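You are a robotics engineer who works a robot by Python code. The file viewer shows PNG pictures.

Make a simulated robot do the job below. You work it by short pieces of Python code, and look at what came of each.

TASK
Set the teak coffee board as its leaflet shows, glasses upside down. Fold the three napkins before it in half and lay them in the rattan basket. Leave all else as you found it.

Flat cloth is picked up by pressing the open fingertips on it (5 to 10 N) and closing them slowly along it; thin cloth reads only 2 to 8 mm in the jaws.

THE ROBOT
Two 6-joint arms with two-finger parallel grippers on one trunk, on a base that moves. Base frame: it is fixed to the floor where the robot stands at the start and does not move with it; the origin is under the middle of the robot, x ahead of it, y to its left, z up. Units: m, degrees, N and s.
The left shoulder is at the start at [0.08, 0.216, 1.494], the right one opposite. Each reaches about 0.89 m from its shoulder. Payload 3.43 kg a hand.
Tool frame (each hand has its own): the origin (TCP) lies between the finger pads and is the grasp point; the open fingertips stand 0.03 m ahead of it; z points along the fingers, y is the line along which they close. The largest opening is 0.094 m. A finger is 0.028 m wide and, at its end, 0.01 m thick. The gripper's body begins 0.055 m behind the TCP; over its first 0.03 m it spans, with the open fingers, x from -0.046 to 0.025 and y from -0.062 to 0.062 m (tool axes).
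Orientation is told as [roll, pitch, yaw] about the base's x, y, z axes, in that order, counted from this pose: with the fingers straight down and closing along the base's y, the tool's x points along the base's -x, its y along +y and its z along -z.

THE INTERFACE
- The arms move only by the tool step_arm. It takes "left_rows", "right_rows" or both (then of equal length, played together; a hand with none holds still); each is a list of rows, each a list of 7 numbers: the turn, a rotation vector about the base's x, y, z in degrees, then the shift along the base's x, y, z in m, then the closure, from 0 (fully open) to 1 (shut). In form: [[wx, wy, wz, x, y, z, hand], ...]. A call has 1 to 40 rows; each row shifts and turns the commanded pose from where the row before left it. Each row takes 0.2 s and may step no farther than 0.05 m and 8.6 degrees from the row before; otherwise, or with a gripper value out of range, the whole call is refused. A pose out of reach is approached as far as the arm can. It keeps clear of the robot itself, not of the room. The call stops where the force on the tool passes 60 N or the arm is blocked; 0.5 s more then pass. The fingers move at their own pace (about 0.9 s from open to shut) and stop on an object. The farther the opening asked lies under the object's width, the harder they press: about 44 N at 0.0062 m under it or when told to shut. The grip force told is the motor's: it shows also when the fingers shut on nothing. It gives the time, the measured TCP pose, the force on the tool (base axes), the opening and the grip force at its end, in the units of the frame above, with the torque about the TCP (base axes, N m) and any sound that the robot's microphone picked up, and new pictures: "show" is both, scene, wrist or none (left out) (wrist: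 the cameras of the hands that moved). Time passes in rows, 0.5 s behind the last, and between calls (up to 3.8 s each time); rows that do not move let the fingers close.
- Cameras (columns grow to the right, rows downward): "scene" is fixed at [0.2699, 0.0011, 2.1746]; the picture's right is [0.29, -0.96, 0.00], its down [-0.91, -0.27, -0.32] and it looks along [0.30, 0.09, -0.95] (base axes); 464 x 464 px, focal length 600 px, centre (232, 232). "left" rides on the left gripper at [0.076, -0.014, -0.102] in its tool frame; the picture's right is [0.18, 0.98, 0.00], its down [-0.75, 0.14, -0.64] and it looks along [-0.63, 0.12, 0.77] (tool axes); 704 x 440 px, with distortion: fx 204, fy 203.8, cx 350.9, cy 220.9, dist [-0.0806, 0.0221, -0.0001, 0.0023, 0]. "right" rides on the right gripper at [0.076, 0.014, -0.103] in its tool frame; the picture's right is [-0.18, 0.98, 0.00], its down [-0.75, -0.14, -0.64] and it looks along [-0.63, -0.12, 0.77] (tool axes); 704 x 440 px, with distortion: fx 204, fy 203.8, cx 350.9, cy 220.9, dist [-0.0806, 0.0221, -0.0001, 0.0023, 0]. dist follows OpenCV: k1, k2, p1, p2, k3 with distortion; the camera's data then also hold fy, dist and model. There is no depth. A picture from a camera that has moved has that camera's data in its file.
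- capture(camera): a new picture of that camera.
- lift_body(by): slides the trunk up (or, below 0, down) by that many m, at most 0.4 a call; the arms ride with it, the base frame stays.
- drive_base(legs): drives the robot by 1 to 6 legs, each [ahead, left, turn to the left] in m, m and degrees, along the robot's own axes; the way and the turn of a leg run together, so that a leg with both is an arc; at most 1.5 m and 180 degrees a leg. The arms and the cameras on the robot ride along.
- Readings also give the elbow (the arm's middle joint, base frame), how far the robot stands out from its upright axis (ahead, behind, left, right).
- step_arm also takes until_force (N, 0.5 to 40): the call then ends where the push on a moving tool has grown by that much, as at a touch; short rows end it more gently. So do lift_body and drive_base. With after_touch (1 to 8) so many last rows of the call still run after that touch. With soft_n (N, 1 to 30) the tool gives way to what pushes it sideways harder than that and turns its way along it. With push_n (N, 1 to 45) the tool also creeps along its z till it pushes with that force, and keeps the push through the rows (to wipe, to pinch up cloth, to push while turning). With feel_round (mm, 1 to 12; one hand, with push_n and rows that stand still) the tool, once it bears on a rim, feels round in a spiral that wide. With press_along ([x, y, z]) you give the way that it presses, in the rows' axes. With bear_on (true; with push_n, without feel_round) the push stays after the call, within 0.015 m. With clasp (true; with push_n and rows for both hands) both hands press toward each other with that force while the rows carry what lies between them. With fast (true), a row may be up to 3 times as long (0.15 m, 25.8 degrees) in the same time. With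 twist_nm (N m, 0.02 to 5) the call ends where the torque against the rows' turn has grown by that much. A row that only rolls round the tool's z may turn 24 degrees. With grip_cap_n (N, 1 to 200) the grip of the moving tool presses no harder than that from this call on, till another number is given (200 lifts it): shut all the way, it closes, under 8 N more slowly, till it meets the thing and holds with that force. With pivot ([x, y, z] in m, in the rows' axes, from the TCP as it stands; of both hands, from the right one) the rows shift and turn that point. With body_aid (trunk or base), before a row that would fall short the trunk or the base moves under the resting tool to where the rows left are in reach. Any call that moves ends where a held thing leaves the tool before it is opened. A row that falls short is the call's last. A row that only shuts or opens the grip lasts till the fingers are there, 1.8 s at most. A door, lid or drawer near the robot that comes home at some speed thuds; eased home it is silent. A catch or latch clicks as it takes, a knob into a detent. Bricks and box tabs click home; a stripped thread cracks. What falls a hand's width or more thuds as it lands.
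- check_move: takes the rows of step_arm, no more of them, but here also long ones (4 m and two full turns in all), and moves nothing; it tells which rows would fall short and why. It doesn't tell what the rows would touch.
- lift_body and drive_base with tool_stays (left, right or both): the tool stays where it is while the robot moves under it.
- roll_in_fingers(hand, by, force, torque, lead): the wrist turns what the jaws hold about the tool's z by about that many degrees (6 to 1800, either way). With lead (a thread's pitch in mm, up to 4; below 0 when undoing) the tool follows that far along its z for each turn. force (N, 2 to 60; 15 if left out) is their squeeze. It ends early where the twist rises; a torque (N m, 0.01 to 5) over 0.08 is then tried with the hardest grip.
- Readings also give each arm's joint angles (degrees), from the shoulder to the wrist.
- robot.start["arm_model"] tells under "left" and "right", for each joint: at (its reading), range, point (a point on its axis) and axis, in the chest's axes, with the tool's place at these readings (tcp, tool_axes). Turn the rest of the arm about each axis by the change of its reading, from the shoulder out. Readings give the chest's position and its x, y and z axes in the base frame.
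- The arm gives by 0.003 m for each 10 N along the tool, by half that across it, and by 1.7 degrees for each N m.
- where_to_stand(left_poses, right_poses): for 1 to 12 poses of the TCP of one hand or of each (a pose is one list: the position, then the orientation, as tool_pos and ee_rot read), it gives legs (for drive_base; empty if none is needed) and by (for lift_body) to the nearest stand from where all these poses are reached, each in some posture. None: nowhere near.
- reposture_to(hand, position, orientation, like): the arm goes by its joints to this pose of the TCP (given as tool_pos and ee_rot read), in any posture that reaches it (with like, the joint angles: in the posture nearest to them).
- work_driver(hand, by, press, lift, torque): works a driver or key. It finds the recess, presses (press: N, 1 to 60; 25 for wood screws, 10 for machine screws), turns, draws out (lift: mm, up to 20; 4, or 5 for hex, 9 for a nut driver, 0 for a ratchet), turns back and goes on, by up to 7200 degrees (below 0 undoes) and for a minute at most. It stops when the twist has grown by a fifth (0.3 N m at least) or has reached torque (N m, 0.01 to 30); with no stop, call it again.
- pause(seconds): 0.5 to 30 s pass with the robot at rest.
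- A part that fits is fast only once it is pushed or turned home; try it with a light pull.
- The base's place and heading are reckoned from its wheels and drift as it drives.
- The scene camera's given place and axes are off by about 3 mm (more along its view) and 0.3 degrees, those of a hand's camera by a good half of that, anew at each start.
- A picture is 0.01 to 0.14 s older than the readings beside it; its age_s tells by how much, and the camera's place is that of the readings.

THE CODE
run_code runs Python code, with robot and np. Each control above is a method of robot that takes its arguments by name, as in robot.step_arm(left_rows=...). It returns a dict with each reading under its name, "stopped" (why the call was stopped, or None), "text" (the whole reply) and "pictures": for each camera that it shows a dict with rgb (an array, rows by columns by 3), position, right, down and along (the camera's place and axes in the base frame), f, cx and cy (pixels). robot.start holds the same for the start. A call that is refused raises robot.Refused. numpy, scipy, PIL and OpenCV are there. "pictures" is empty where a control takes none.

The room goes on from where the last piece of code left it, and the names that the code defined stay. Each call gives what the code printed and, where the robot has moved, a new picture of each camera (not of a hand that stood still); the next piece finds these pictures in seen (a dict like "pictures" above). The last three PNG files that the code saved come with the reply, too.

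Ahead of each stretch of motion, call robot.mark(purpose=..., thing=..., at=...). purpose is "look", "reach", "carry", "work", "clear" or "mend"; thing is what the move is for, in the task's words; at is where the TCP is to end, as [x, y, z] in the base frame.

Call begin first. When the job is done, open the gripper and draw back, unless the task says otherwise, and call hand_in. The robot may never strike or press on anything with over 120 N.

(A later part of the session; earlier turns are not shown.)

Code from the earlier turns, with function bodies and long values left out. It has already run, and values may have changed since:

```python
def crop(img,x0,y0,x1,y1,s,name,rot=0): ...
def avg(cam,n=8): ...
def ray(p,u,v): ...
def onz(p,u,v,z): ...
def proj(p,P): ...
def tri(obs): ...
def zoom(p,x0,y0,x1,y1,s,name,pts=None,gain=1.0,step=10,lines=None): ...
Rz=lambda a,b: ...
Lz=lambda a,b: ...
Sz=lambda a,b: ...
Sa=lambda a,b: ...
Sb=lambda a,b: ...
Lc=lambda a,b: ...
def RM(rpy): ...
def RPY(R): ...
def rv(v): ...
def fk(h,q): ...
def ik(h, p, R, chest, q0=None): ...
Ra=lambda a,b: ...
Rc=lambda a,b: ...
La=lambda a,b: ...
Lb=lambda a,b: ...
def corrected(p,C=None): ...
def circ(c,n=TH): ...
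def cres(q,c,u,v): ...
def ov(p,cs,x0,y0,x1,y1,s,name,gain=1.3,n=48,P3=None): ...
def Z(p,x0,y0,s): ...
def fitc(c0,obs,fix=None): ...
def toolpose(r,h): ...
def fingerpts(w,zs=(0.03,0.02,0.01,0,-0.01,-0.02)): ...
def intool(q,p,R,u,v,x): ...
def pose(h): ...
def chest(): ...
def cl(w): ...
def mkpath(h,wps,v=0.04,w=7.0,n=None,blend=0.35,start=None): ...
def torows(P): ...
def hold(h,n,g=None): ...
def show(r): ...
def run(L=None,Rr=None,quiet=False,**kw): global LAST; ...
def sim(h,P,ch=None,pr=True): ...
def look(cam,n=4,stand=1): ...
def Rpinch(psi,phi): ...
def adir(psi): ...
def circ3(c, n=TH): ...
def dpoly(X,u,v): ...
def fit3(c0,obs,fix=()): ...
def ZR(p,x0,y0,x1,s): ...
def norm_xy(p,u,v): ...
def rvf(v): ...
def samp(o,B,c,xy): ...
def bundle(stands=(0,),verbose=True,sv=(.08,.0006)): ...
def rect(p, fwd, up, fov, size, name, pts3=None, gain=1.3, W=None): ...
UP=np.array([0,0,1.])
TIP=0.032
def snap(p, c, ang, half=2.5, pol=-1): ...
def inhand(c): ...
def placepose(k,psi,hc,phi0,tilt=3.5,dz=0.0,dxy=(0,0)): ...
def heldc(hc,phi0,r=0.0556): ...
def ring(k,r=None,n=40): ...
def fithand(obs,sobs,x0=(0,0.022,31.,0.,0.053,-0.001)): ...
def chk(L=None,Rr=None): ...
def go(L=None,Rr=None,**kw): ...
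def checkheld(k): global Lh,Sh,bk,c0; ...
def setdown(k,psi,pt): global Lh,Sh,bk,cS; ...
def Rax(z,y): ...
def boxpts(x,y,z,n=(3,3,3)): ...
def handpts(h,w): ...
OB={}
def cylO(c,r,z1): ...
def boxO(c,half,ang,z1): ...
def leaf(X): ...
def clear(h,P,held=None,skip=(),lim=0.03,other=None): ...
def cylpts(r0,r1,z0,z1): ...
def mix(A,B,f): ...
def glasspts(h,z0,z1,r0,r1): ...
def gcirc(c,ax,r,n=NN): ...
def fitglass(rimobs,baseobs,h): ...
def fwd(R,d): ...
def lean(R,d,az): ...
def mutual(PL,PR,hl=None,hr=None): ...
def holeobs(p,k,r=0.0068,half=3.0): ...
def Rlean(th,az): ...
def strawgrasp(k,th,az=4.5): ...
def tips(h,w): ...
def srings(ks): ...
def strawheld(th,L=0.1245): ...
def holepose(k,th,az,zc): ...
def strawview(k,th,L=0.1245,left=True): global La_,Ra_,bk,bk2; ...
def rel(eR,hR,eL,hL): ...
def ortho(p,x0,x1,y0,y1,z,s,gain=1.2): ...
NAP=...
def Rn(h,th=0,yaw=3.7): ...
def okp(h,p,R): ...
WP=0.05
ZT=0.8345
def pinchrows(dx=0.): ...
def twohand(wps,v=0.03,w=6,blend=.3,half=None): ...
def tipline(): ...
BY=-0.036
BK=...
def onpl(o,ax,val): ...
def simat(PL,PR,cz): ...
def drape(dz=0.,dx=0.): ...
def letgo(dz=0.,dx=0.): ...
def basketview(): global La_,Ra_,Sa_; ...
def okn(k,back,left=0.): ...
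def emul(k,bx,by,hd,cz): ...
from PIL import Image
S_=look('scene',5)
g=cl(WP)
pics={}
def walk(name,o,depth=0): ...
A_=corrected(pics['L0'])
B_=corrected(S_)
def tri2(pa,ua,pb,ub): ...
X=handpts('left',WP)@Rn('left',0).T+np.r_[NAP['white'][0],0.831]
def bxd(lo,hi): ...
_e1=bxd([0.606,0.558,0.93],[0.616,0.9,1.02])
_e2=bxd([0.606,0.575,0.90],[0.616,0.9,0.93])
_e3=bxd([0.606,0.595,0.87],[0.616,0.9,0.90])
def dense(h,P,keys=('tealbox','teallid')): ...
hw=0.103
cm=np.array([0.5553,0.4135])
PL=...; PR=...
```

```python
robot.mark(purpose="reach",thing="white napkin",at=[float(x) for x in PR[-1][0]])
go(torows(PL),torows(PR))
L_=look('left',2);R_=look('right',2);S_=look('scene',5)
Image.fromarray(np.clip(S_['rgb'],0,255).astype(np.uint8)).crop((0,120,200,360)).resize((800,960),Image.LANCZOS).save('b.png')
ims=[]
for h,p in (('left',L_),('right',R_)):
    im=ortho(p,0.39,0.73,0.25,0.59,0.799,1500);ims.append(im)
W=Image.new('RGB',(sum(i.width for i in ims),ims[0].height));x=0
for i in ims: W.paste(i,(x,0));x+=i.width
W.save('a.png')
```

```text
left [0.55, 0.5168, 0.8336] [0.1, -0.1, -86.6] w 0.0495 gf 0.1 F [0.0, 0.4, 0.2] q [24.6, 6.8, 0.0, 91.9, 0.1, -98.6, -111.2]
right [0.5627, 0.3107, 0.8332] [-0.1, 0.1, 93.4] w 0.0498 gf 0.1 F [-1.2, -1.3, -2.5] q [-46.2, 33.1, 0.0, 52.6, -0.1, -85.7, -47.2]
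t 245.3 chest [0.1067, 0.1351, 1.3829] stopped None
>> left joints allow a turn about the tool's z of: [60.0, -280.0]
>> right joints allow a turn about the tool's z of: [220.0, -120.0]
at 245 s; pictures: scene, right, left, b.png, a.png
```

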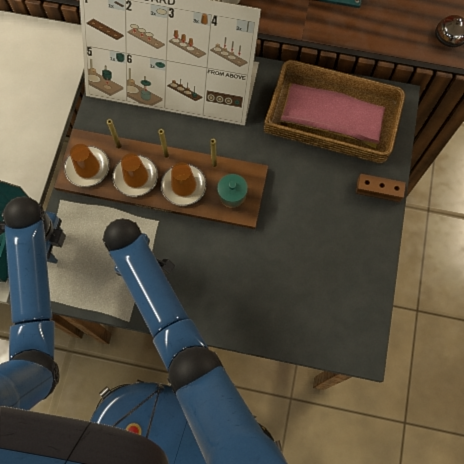

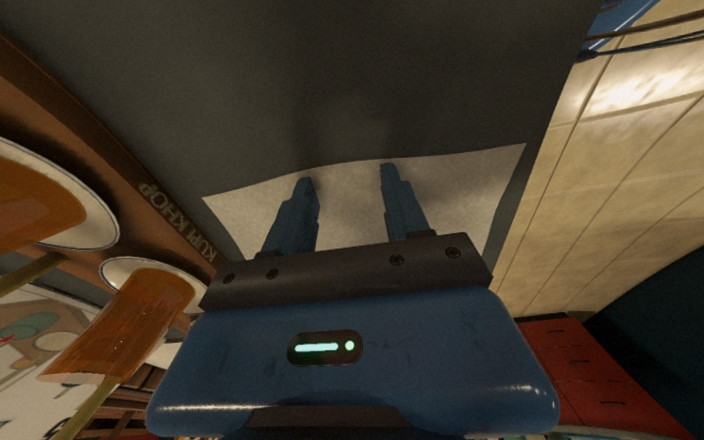

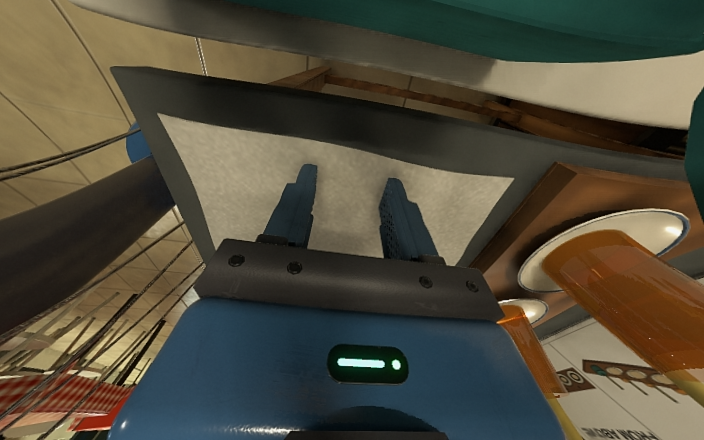

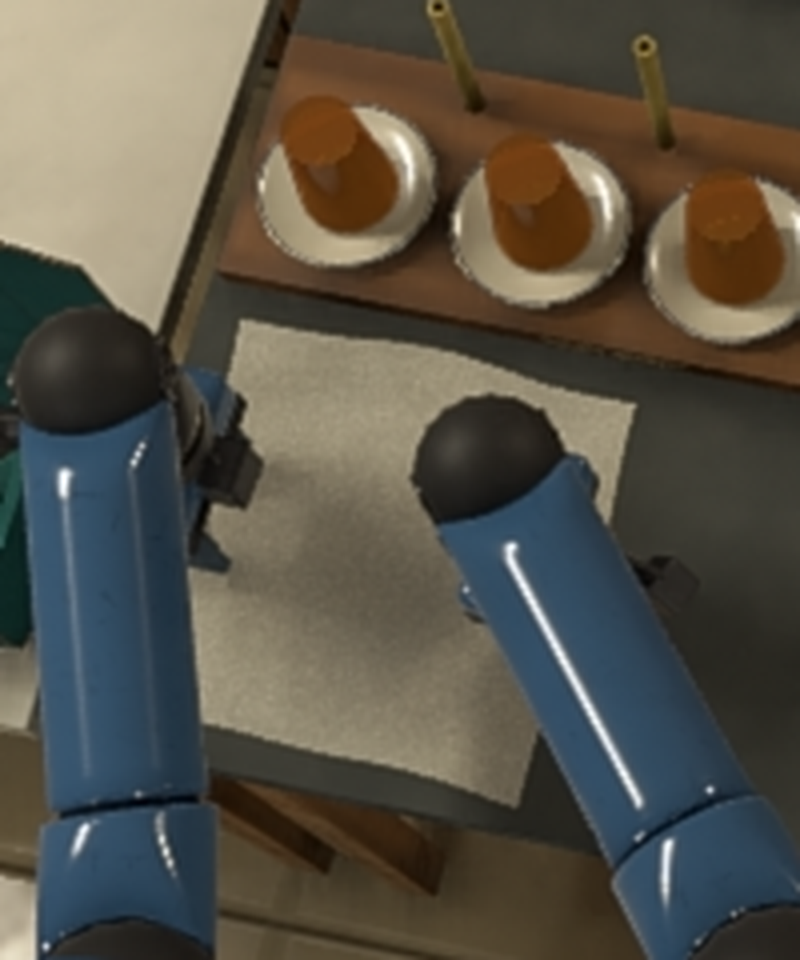

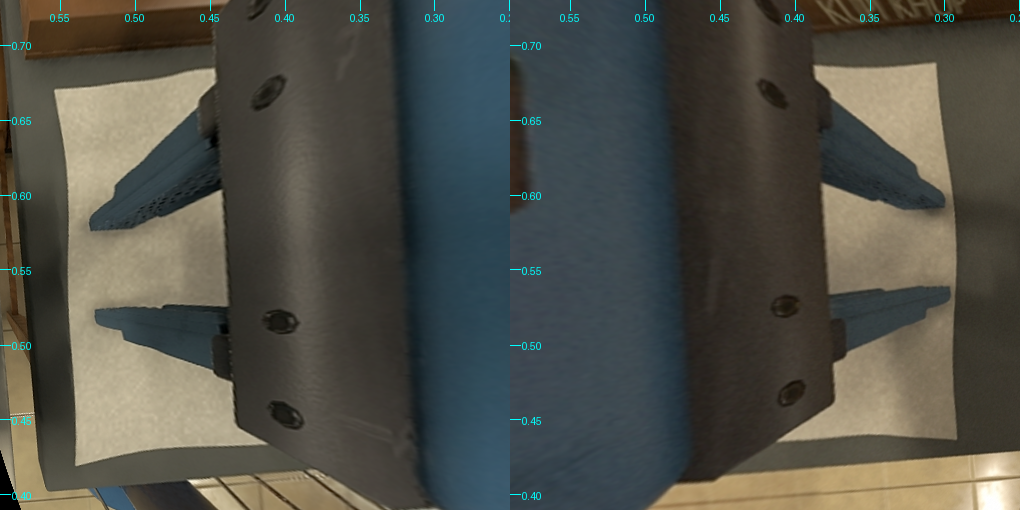

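```python
robot.mark(purpose="work",thing="white napkin",at=[0.562,0.311,0.829])
run(pinchrows(-0.001),pinchrows(),push_n=8)
print(tipline())
c,HALF,yw=tipline()
PL,PR=twohand([(c+[0.0,-0.015,0.03],3.5,0,1),(c+[0.002,-0.06,0.085],3.3,6,1),(c+[0.02,-0.13,0.135],3,14,1)],v=0.02,half=HALF)
sim('left',PL);sim('right',PR);clear('left',PL,lim=0.05);clear('right',PR,lim=0.05);dense('left',PL)
print(robot.check_move(left_rows=torows(PL),right_rows=torows(PR))['text'][:600])
```

```text
left [0.5482, 0.516, 0.8311] [0.4, 0.3, -86.3] w 0.0017 gf 43.8 F [-0.5, -0.4, 7.4] q [24.4, 6.6, 0.0, 91.4, -0.1, -97.7, -110.8]
right [0.5617, 0.3116, 0.8314] [0.2, -0.2, 93.5] w 0.004 gf 8.4 F [-4.7, -1.4, 8.3] q [-46.0, 33.7, 0.0, 50.9, 0.3, -84.8, -47.5]
t 254.2 chest [0.1039, 0.134, 1.383] stopped None
>> left joints allow a turn about the tool's z of: [60.0, -280.0]
>> right joints allow a turn about the tool's z of: [220.0, -120.0]
(array([0.555 , 0.4139, 0.7993]), np.float64(0.10245041061511014), np.float64(3.685108859867021))
left 12 rows; err 0.0 elbow z 1.022 max dq 4 end q [   6.    1.  122.    1. -109.  -93.] min [   6.    1.   91.   -0. -109. -111.] max [ 24.   7. 122.   2. -98. -93.]
right 12 rows; err 0.0 elbow z 1.044 max dq 6 end q [ -37.   15.  103.   -8. -107.  -59.] min [ -46.   15.   51.   -8. -107.  -59.] max [-37.  34. 103.   0. -85. -48.]
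left {'table': (0.001, 0), 'tealbox': (0.042, 0), 'teallid': (0.019, 0)}
right {'table': (0.002, 0)}
left ('tealbox', 'teallid')
[[0.042 0.049 0.062 0.077 0.092 0.107 0.122 0.136 0.152 0.167 0.182 0.194 0.201]
 [0.019 0.018 0.023 0.033 0.044 0.056 0.061 0.063 0.066 0.074 0.084 0.095 0.1  ]]
every row is in reach
at 254 s; pictures: scene, right, left
```

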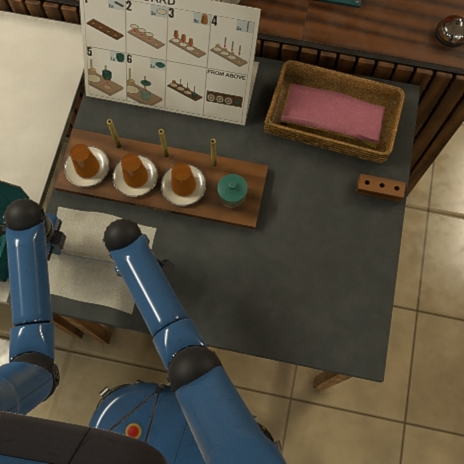

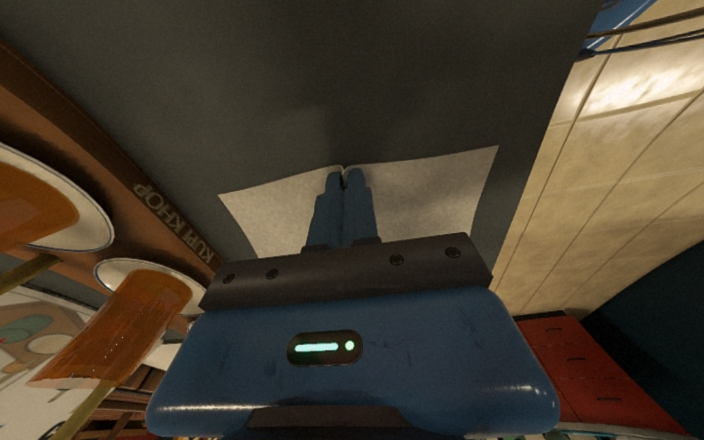

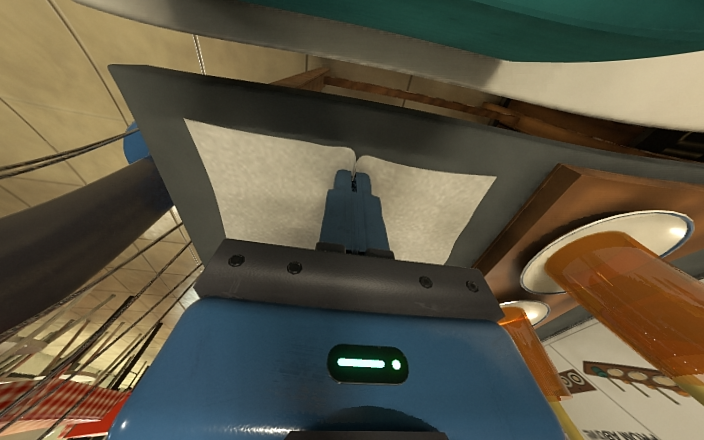

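```python
PL,PR=twohand([(c+[0.0,-0.014,0.03],3.5,0,1),(c+[0.002,-0.042,0.085],3.3,6,1),(c+[0.022,-0.09,0.135],3,14,1)],v=0.02,half=HALF)
sim('left',PL);sim('right',PR);dense('left',PL)
robot.mark(purpose="work",thing="white napkin",at=[float(x) for x in PR[-1][0]])
go(torows(PL),torows(PR))
```

```text
left 10 rows; err 0.0 elbow z 1.023 max dq 4 end q [  13.    2.  120.    2. -109.  -98.] min [  13.    2.   91.   -0. -109. -111.] max [ 24.   7. 120.   2. -98. -98.]
right 10 rows; err 0.0 elbow z 1.053 max dq 7 end q [ -41.   19.   98.   -9. -106.  -55.] min [ -46.   19.   51.   -9. -106.  -55.] max [-41.  34.  98.   0. -85. -48.]
left ('tealbox', 'teallid')
[[0.042 0.049 0.064 0.081 0.091 0.104 0.116 0.131 0.147 0.16  0.167]
 [0.019 0.018 0.023 0.032 0.041 0.05  0.061 0.061 0.064 0.07  0.074]]
left [0.5653, 0.4258, 0.961] [13.5, -0.4, -87.2] w 0.0017 gf 44.4 F [0.4, -1.4, 0.3] q [12.5, 2.2, 0.0, 120.1, 2.8, -109.0, -98.5]
right [0.5766, 0.2205, 0.9589] [-14.1, 0.4, 93.1] w 0.002 gf 44.1 F [-1.1, 1.5, -3.2] q [-41.3, 18.7, 0.0, 97.4, -9.3, -104.9, -55.1]
t 256.7 chest [0.1068, 0.1353, 1.3829] stopped None
>> left joints allow a turn about the tool's z of: [70.0, -270.0]
>> right joints allow a turn about the tool's z of: [220.0, -110.0]
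at 257 s; pictures: scene, right, left
```

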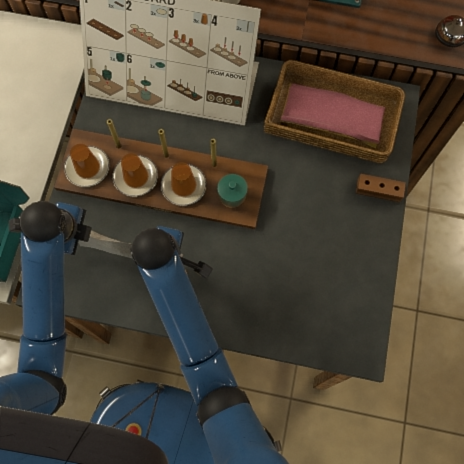

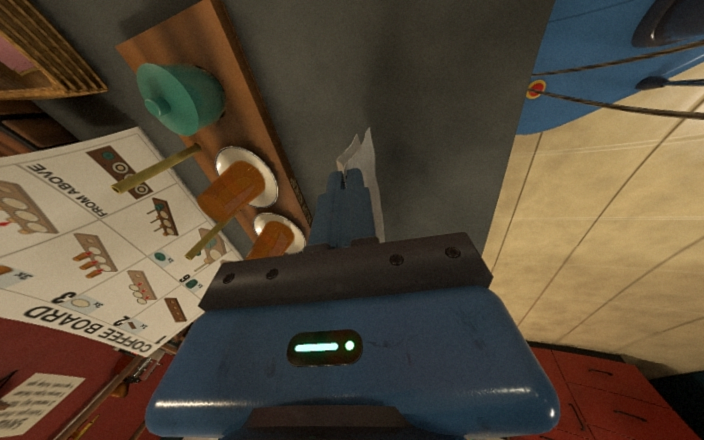

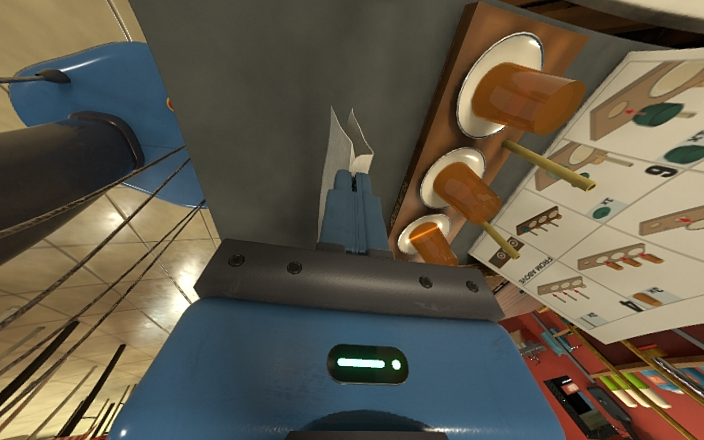

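```python
BY0=BY;BY=BY0-0.004
PL,PR=twohand([([0.61,0.12,0.975],1.5,27,1),([0.72,BY+0.012,1.012],0,41,1),([0.945,BY,1.035],0,62,1)],v=0.03,half=HALF)
sim('left',PL);sim('right',PR);clear('left',PL,lim=0.06);clear('right',PR,lim=0.06)
# clearance of the hanging cloth
m={}
for a,b in zip(PL,PR):
    ta=a[0]+a[1][:,2]*TIP;tb=b[0]+b[1][:,2]*TIP;e=(ta-tb)/np.linalg.norm(ta-tb)
    X=np.vstack([np.linspace(ta+e*.03,tb-e*.022,12)+[dx,0,-d] for d in(0,.04,.08,.11) for dx in(-.02,.02)])
    for k,f in OB.items(): m[k]=min(m.get(k,9),round(float(f(X).min()),3))
print({k:v for k,v in m.items() if v<0.07})
chk(torows(PL),torows(PR))
if min(v for k,v in m.items() if k!='table')>0.015:
    robot.mark(purpose="carry",thing="white napkin",at=[1.117,BY-HALF,1.05])
    r=go(torows(PL),torows(PR))
    if not r['stopped']:
        LAST=robot.drive_base(legs=[[0.198,0,0]]);show(LAST)
        print(tipline())
        L_=look('left',2);R_=look('right',2);S_=look('scene',5)
        rect(L_,[1.09,0.0,0.85],UP,70,(900,700),'a.png',BK);rect(R_,[1.09,-0.07,0.85],UP,70,(900,700),'b.png',BK)
```

```text
left 22 rows; err 0.0 elbow z 1.021 max dq 10 end q [-28.  50.  40. -41. -39. -42.] min [ -35.    1.   40.  -41. -109.  -99.] max [ 13.  50. 125.   3. -39. -42.]
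right 22 rows; err 0.0 elbow z 1.024 max dq 7 end q [  6.  34.  70.   8. -42. -99.] min [ -41.    4.   70.  -10. -105.  -99.] max [  7.  34. 124.   8. -42. -55.]
left {}
right {}
{'table': 0.021, 'bowl': 0.019}
left [0.9166, 0.0623, 1.0501] [61.9, 0.0, -89.9] w 0.0017 gf 44.1 F [0.3, 0.3, 1.8] q [-27.8, 50.4, 0.0, 40.2, -40.7, -39.2, -42.3]
right [0.9163, -0.1426, 1.0515] [-62.1, -0.1, 90.1] w 0.002 gf 43.9 F [-0.5, 3.0, -4.1] q [6.6, 34.4, 0.0, 69.9, 8.8, -42.7, -99.5]
t 262.5 chest [0.1064, 0.1351, 1.3829] stopped None
>> left joints allow a turn about the tool's z of: [130.0, -210.0]
>> right joints allow a turn about the tool's z of: [270.0, -70.0]
left [1.1122, 0.0628, 1.0503] [61.9, 0.1, -89.9] w 0.0017 gf 43.6 F [1.6, 0.0, 2.6] q [-27.7, 50.4, 0.0, 40.2, -40.7, -39.2, -42.4]
right [1.1116, -0.1421, 1.0513] [-62.1, -0.2, 90.1] w 0.002 gf 44.1 F [-0.9, 2.6, -4.1] q [6.5, 34.4, 0.0, 69.9, 8.8, -42.7, -99.5]
t 265.6 chest [0.3018, 0.1356, 1.3829] stopped None
(array([ 1.1402, -0.0396,  1.0358]), np.float64(0.10243881222515946), np.float64(-0.1531447887703478))
at 266 s; pictures: scene, right, left, a.png, b.png
```

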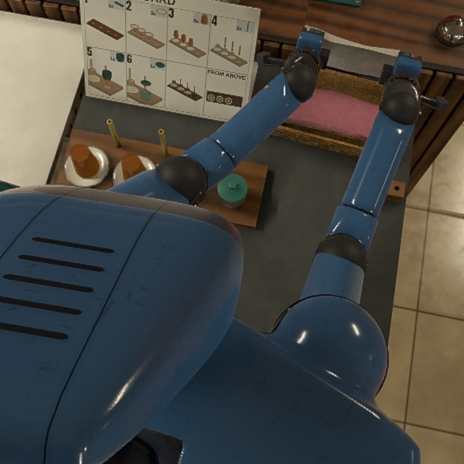

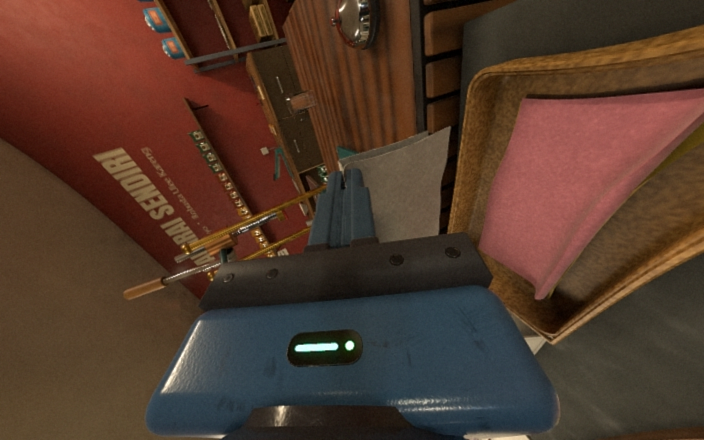

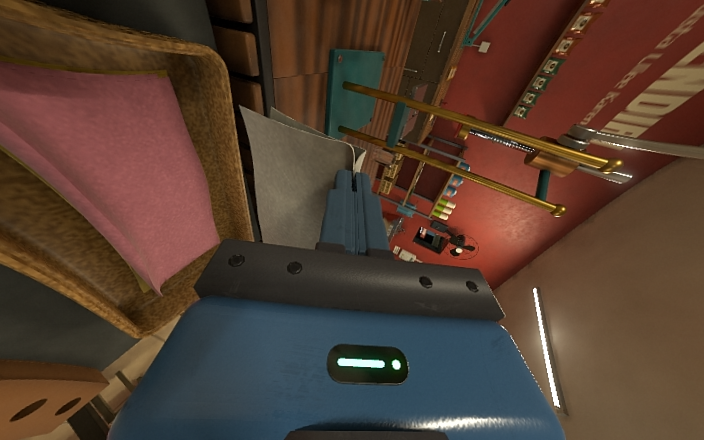

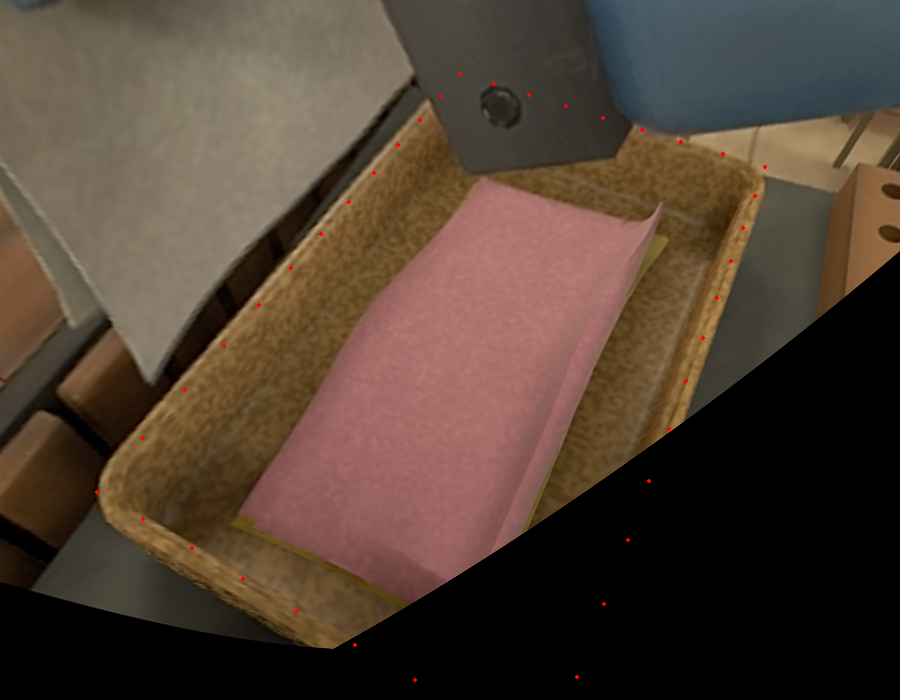

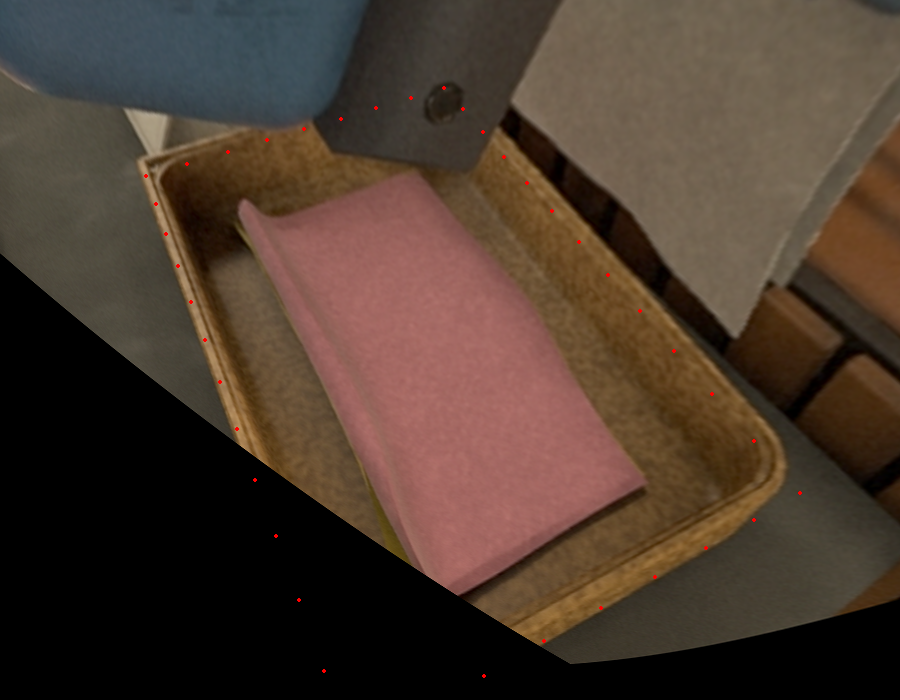

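```python
Lh,Rh,Sh=L_,R_,S_
robot.mark(purpose="carry",thing="white napkin",at=[1.112,BY-HALF,0.945])
LAST=robot.lift_body(by=-0.106);show(LAST)
print(tipline())
L_=look('left',2);R_=look('right',2)
for nm,p in(('a.png',L_),('b.png',R_)):
    s=1 if p is L_ else -1
    pts=np.array([[x,BY0-s*0.125,z] for x in(1.02,1.04,1.06) for z in(0.805,0.815,0.825,0.835,0.845)])
    rect(p,[1.07,BY0-s*0.03,0.83],UP,80,(1000,800),nm,pts)
```

```text
left [1.1129, 0.0626, 0.9443] [61.9, 0.1, -89.9] w 0.0017 gf 43.8 F [0.7, -0.2, 1.9] q [-27.8, 50.5, 0.0, 40.1, -40.8, -39.2, -42.3]
right [1.1126, -0.1421, 0.946] [-62.1, -0.2, 90.1] w 0.002 gf 43.9 F [-0.4, 3.5, -2.4] q [6.5, 34.5, 0.0, 69.9, 8.8, -42.8, -99.4]
t 268.2 chest [0.3024, 0.1357, 1.2766] stopped None
(array([ 1.141 , -0.0397,  0.9301]), np.float64(0.10234099988637568), np.float64(-0.06931371313723637))
at 268 s; pictures: scene, right, left, a.png, b.png
```

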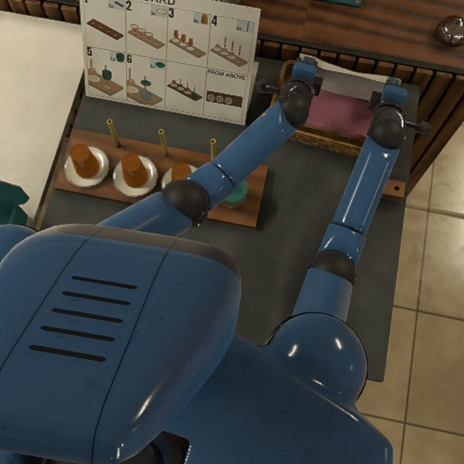

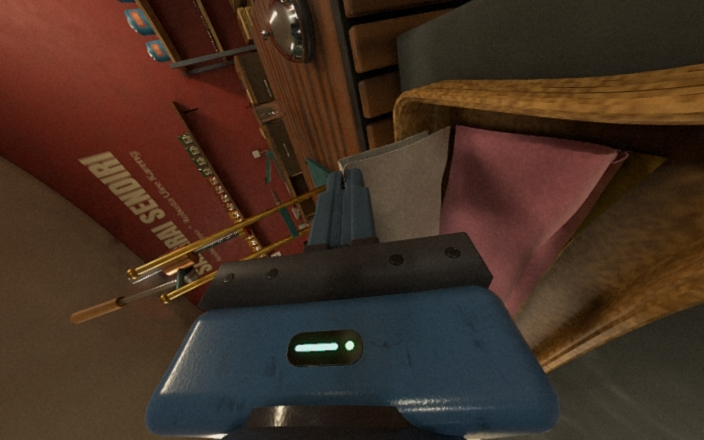

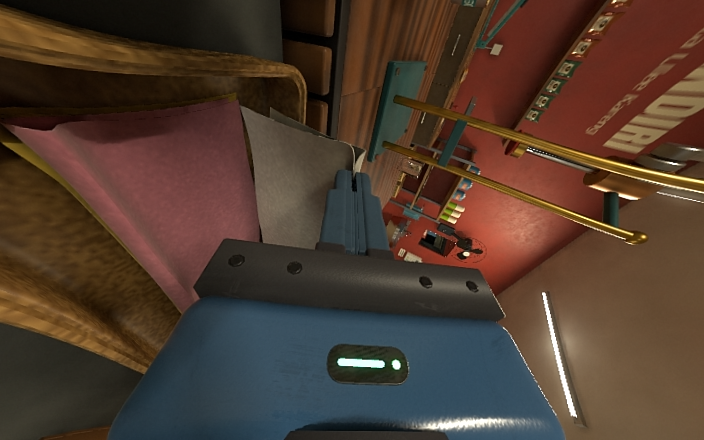

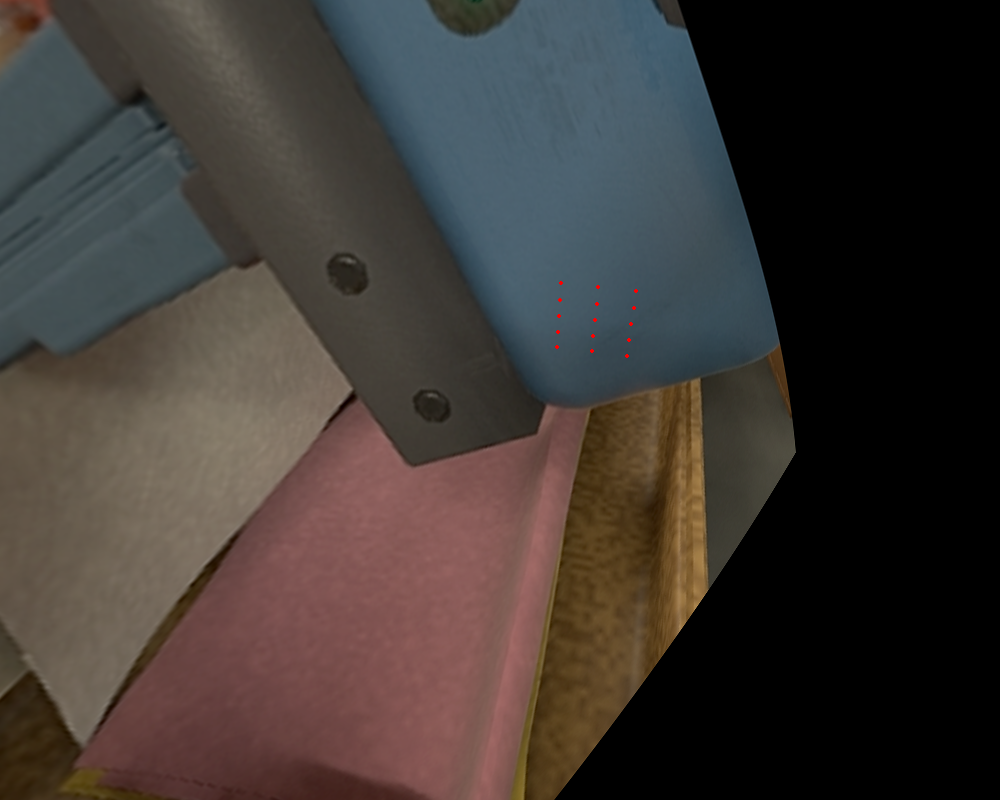

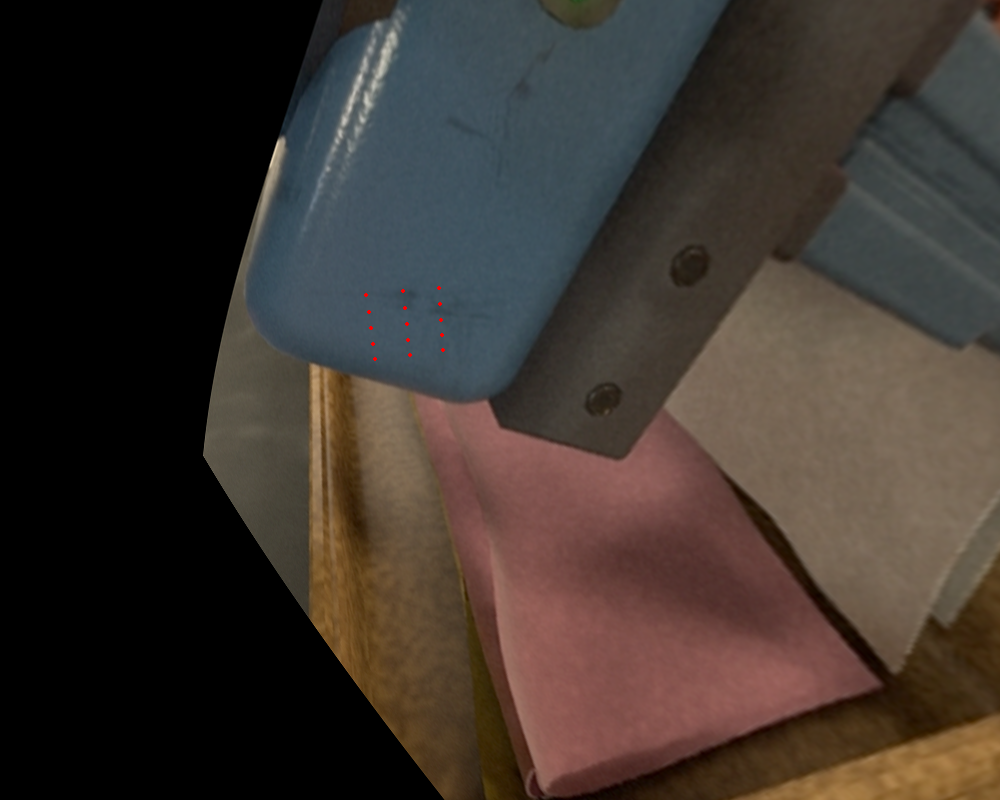

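```python
bl=rect(Lh,[1.09,0.0,0.85],UP,70,(900,700),'t1.png');br=rect(Rh,[1.09,-0.07,0.85],UP,70,(900,700),'t2.png')
a=bl(661,205);print(tri2(corrected(Lh),(a[1]+.5,a[2]+.5),corrected(R_),(619,151)))
a=bl(668,238);print('yellow',tri2(corrected(Lh),(a[1]+.5,a[2]+.5),corrected(R_),(667,159)))
a=br(245,203);print(tri2(corrected(Rh),(a[1]+.5,a[2]+.5),corrected(L_),(8,126)))
import os;os.remove('t1.png');os.remove('t2.png')
```

```text
(array([ 1.039, -0.16 ,  0.825]), 0.0015)
yellow (array([ 1.027, -0.153,  0.809]), 0.0008)
(array([1.034, 0.095, 0.826]), 0.0042)
at 268 s; pictures: none, as the robot has not moved
```

```python
PL,PR=twohand([([1.143,BY,0.912],0,60,1),([1.113,BY,0.895],0,53,1),([1.074,BY,0.866],0,42,1),([1.046,BY,0.834],0,30,1)],v=0.012,w=4,half=HALF,blend=.25)
sim('left',PL);sim('right',PR);clear('left',PL);clear('right',PR)
robot.mark(purpose="carry",thing="white napkin",at=[float(x) for x in PR[-1][0]])
go(torows(PL),torows(PR))
L_=look('left',2);R_=look('right',2)
rect(L_,[1.08,0.05,0.82],UP,80,(900,700),'a.png');rect(R_,[1.08,-0.12,0.82],UP,80,(900,700),'b.png')
```

```text
left 13 rows; err 0.0 elbow z 1.054 max dq 4 end q [-28.  49.  42. -15. -65. -59.] min [-28.  46.  36. -41. -65. -59.] max [-28.  52.  48. -15. -38. -41.]
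right 13 rows; err 0.0 elbow z 0.989 max dq 4 end q [  7.  34.  71.   3. -75. -97.] min [  6.  32.  67.   3. -75. -99.] max [  7.  35.  74.   9. -42. -97.]
left {'basket': (0.021, 13)}
right {'basket': (0.021, 13)}
left [1.03, 0.0625, 0.8617] [30.1, -0.2, -90.2] w 0.0017 gf 44.5 F [1.3, 0.8, 0.9] q [-27.9, 48.8, 0.0, 43.1, -14.7, -65.3, -59.3]
right [1.0292, -0.1426, 0.8606] [-30.0, -0.1, 90.2] w 0.002 gf 44.5 F [0.4, -0.1, -2.5] q [6.6, 33.5, 0.0, 71.0, 3.6, -74.7, -96.9]
t 271.6 chest [0.3028, 0.1356, 1.2765] stopped None
>> left joints allow a turn about the tool's z of: [110.0, -230.0]
>> right joints allow a turn about the tool's z of: [260.0, -70.0]
at 272 s; pictures: scene, right, left, a.png, b.png
```

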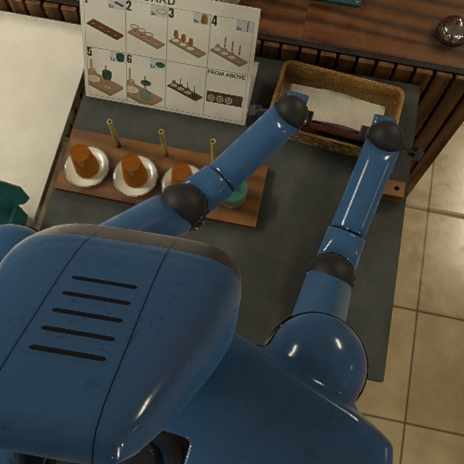

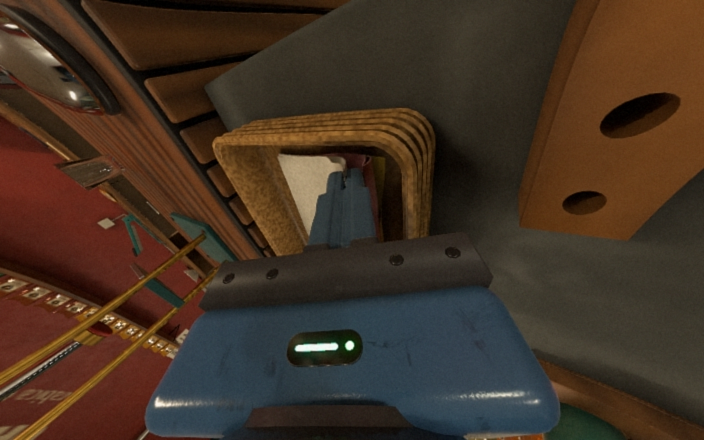

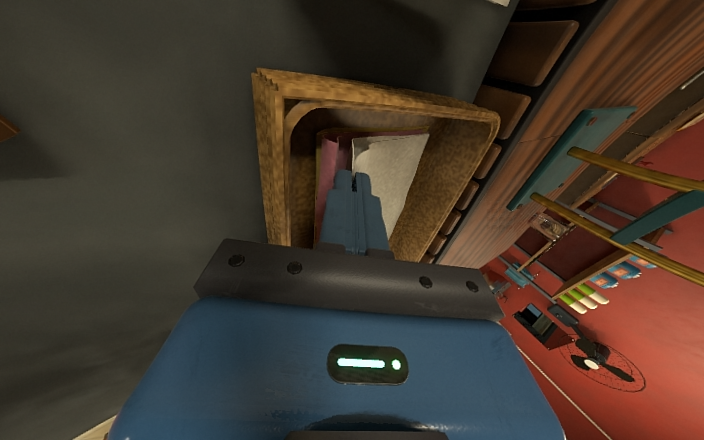

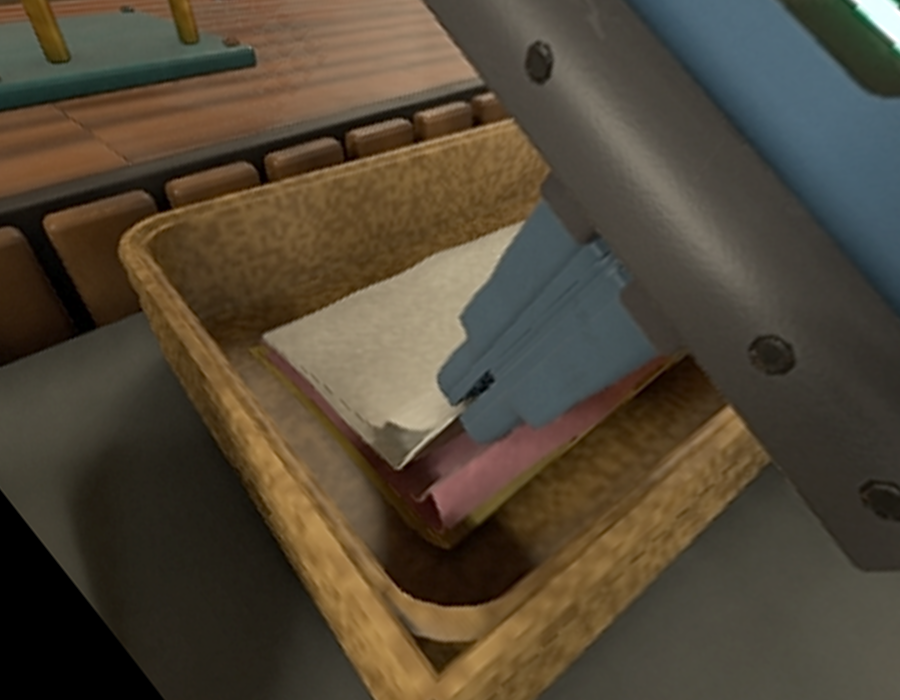

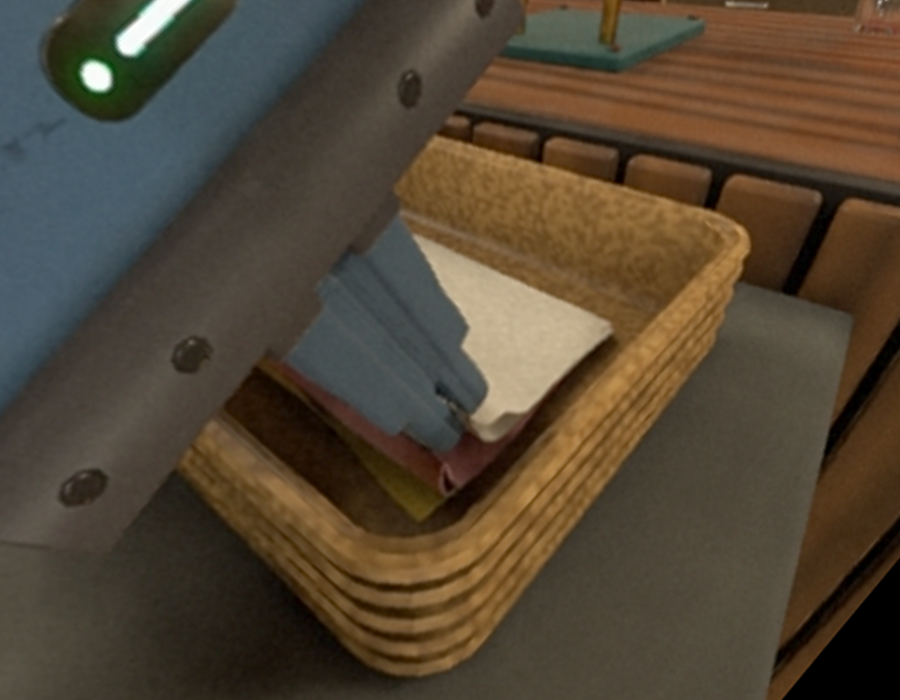

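```python
letgo(0.015,-0.003)
basketview()
```

```text
left [1.004, 0.0622, 0.9132] [24.1, 0.2, -89.9] w 0.0165 gf 0.0 F [0.9, 1.3, 1.3] q [-28.3, 47.8, 0.0, 56.0, -11.5, -82.5, -62.2]
right [1.0037, -0.142, 0.9146] [-23.8, 0.1, 89.9] w 0.0168 gf 0.1 F [-0.6, 1.8, -1.5] q [6.5, 35.0, 0.0, 80.1, 2.5, -91.4, -95.9]
t 275.4 chest [0.3028, 0.1356, 1.2765] stopped None
>> left joints allow a turn about the tool's z of: [110.0, -230.0]
>> right joints allow a turn about the tool's z of: [260.0, -70.0]
at 275 s; pictures: scene, right, left, a.png, b.png, c.png
```

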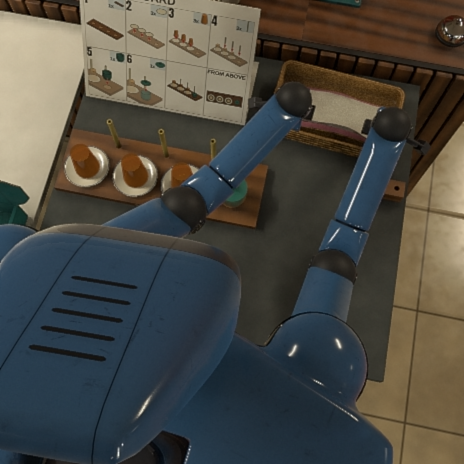

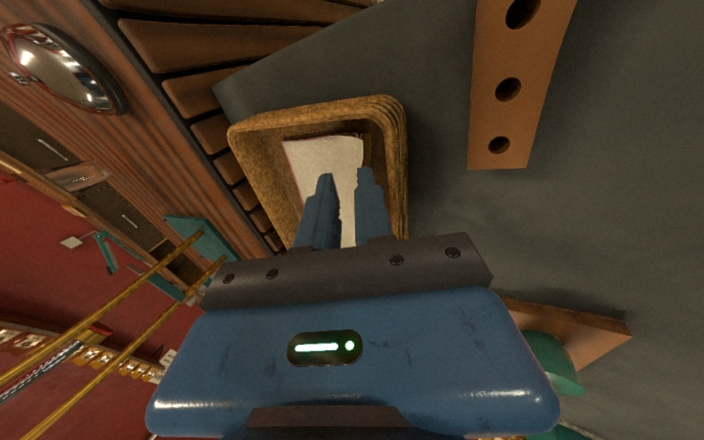

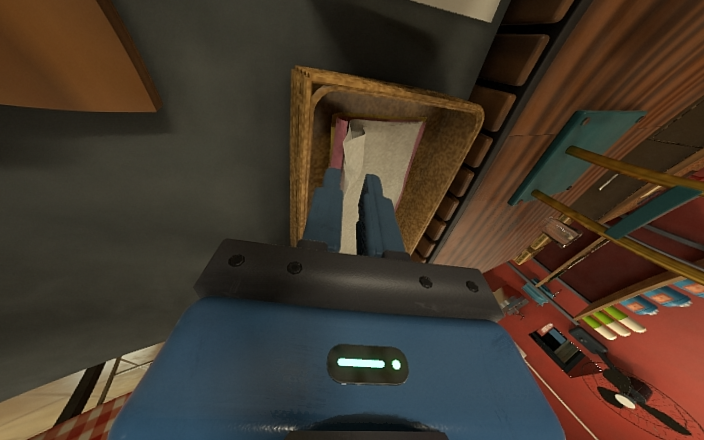

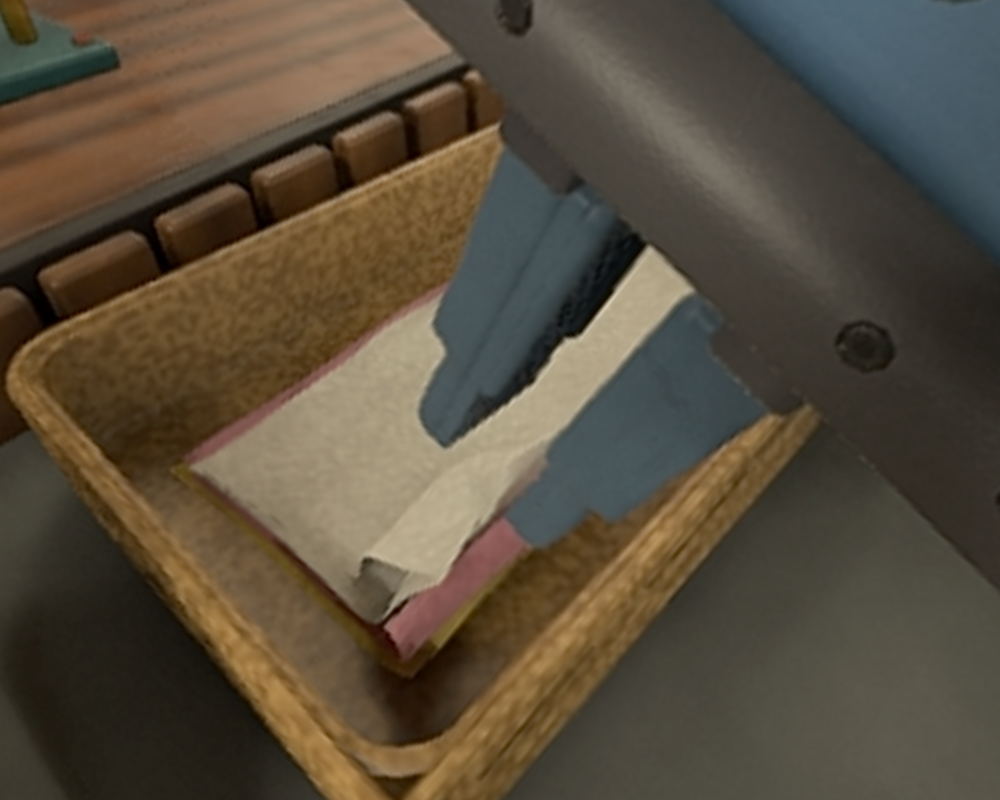

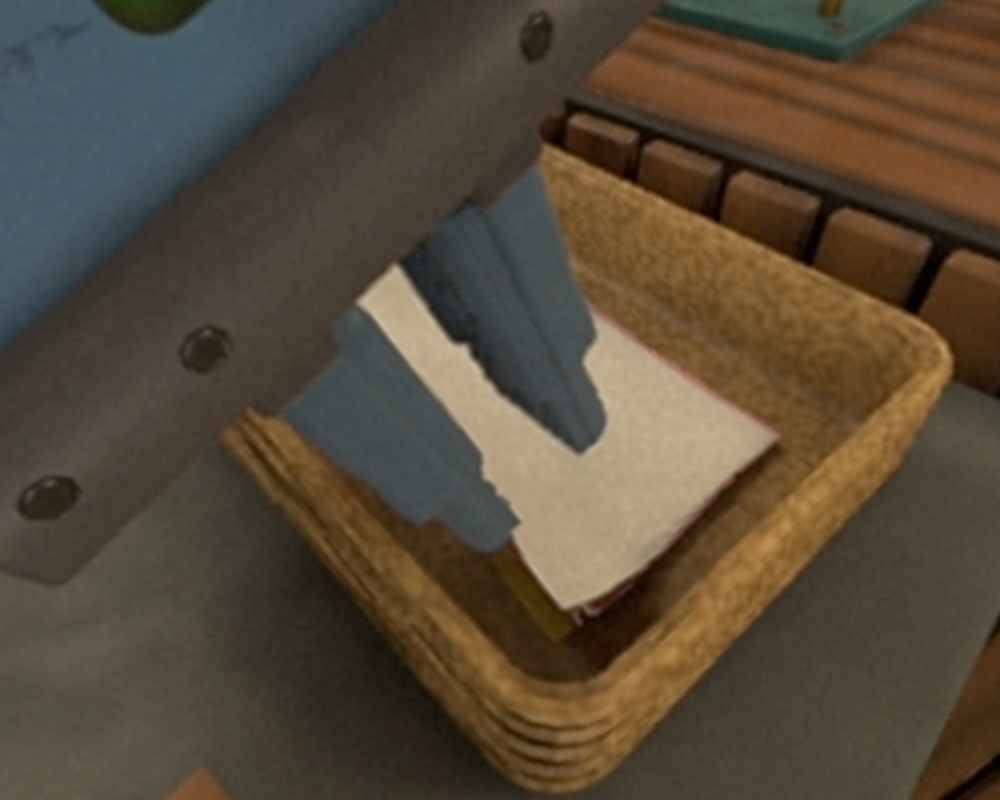

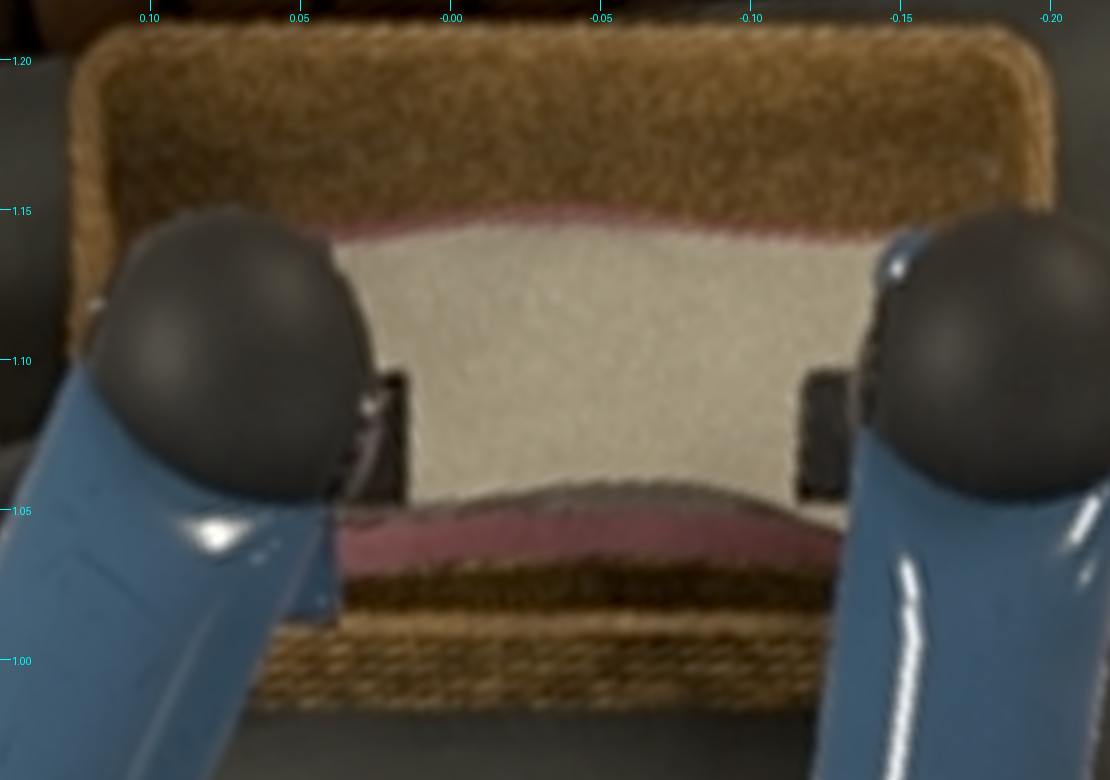

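```python
L_=look('left',6);R_=look('right',6);S_=look('scene',8)
bl=rect(L_,[1.08,0.07,0.82],UP,42,(1100,900),'a.png');br=rect(R_,[1.08,-0.145,0.82],UP,42,(1100,900),'b.png')
ims=[ortho(p,1.0,1.18,-0.19,0.12,0.822,3000) for p in (L_,R_)]
W=Image.new('RGB',(ims[0].width,ims[0].height*2));W.paste(ims[0],(0,0));W.paste(ims[1],(0,ims[0].height));W.save('c.png')
```

```text
at 275 s; pictures: a.png, b.png, c.png
```

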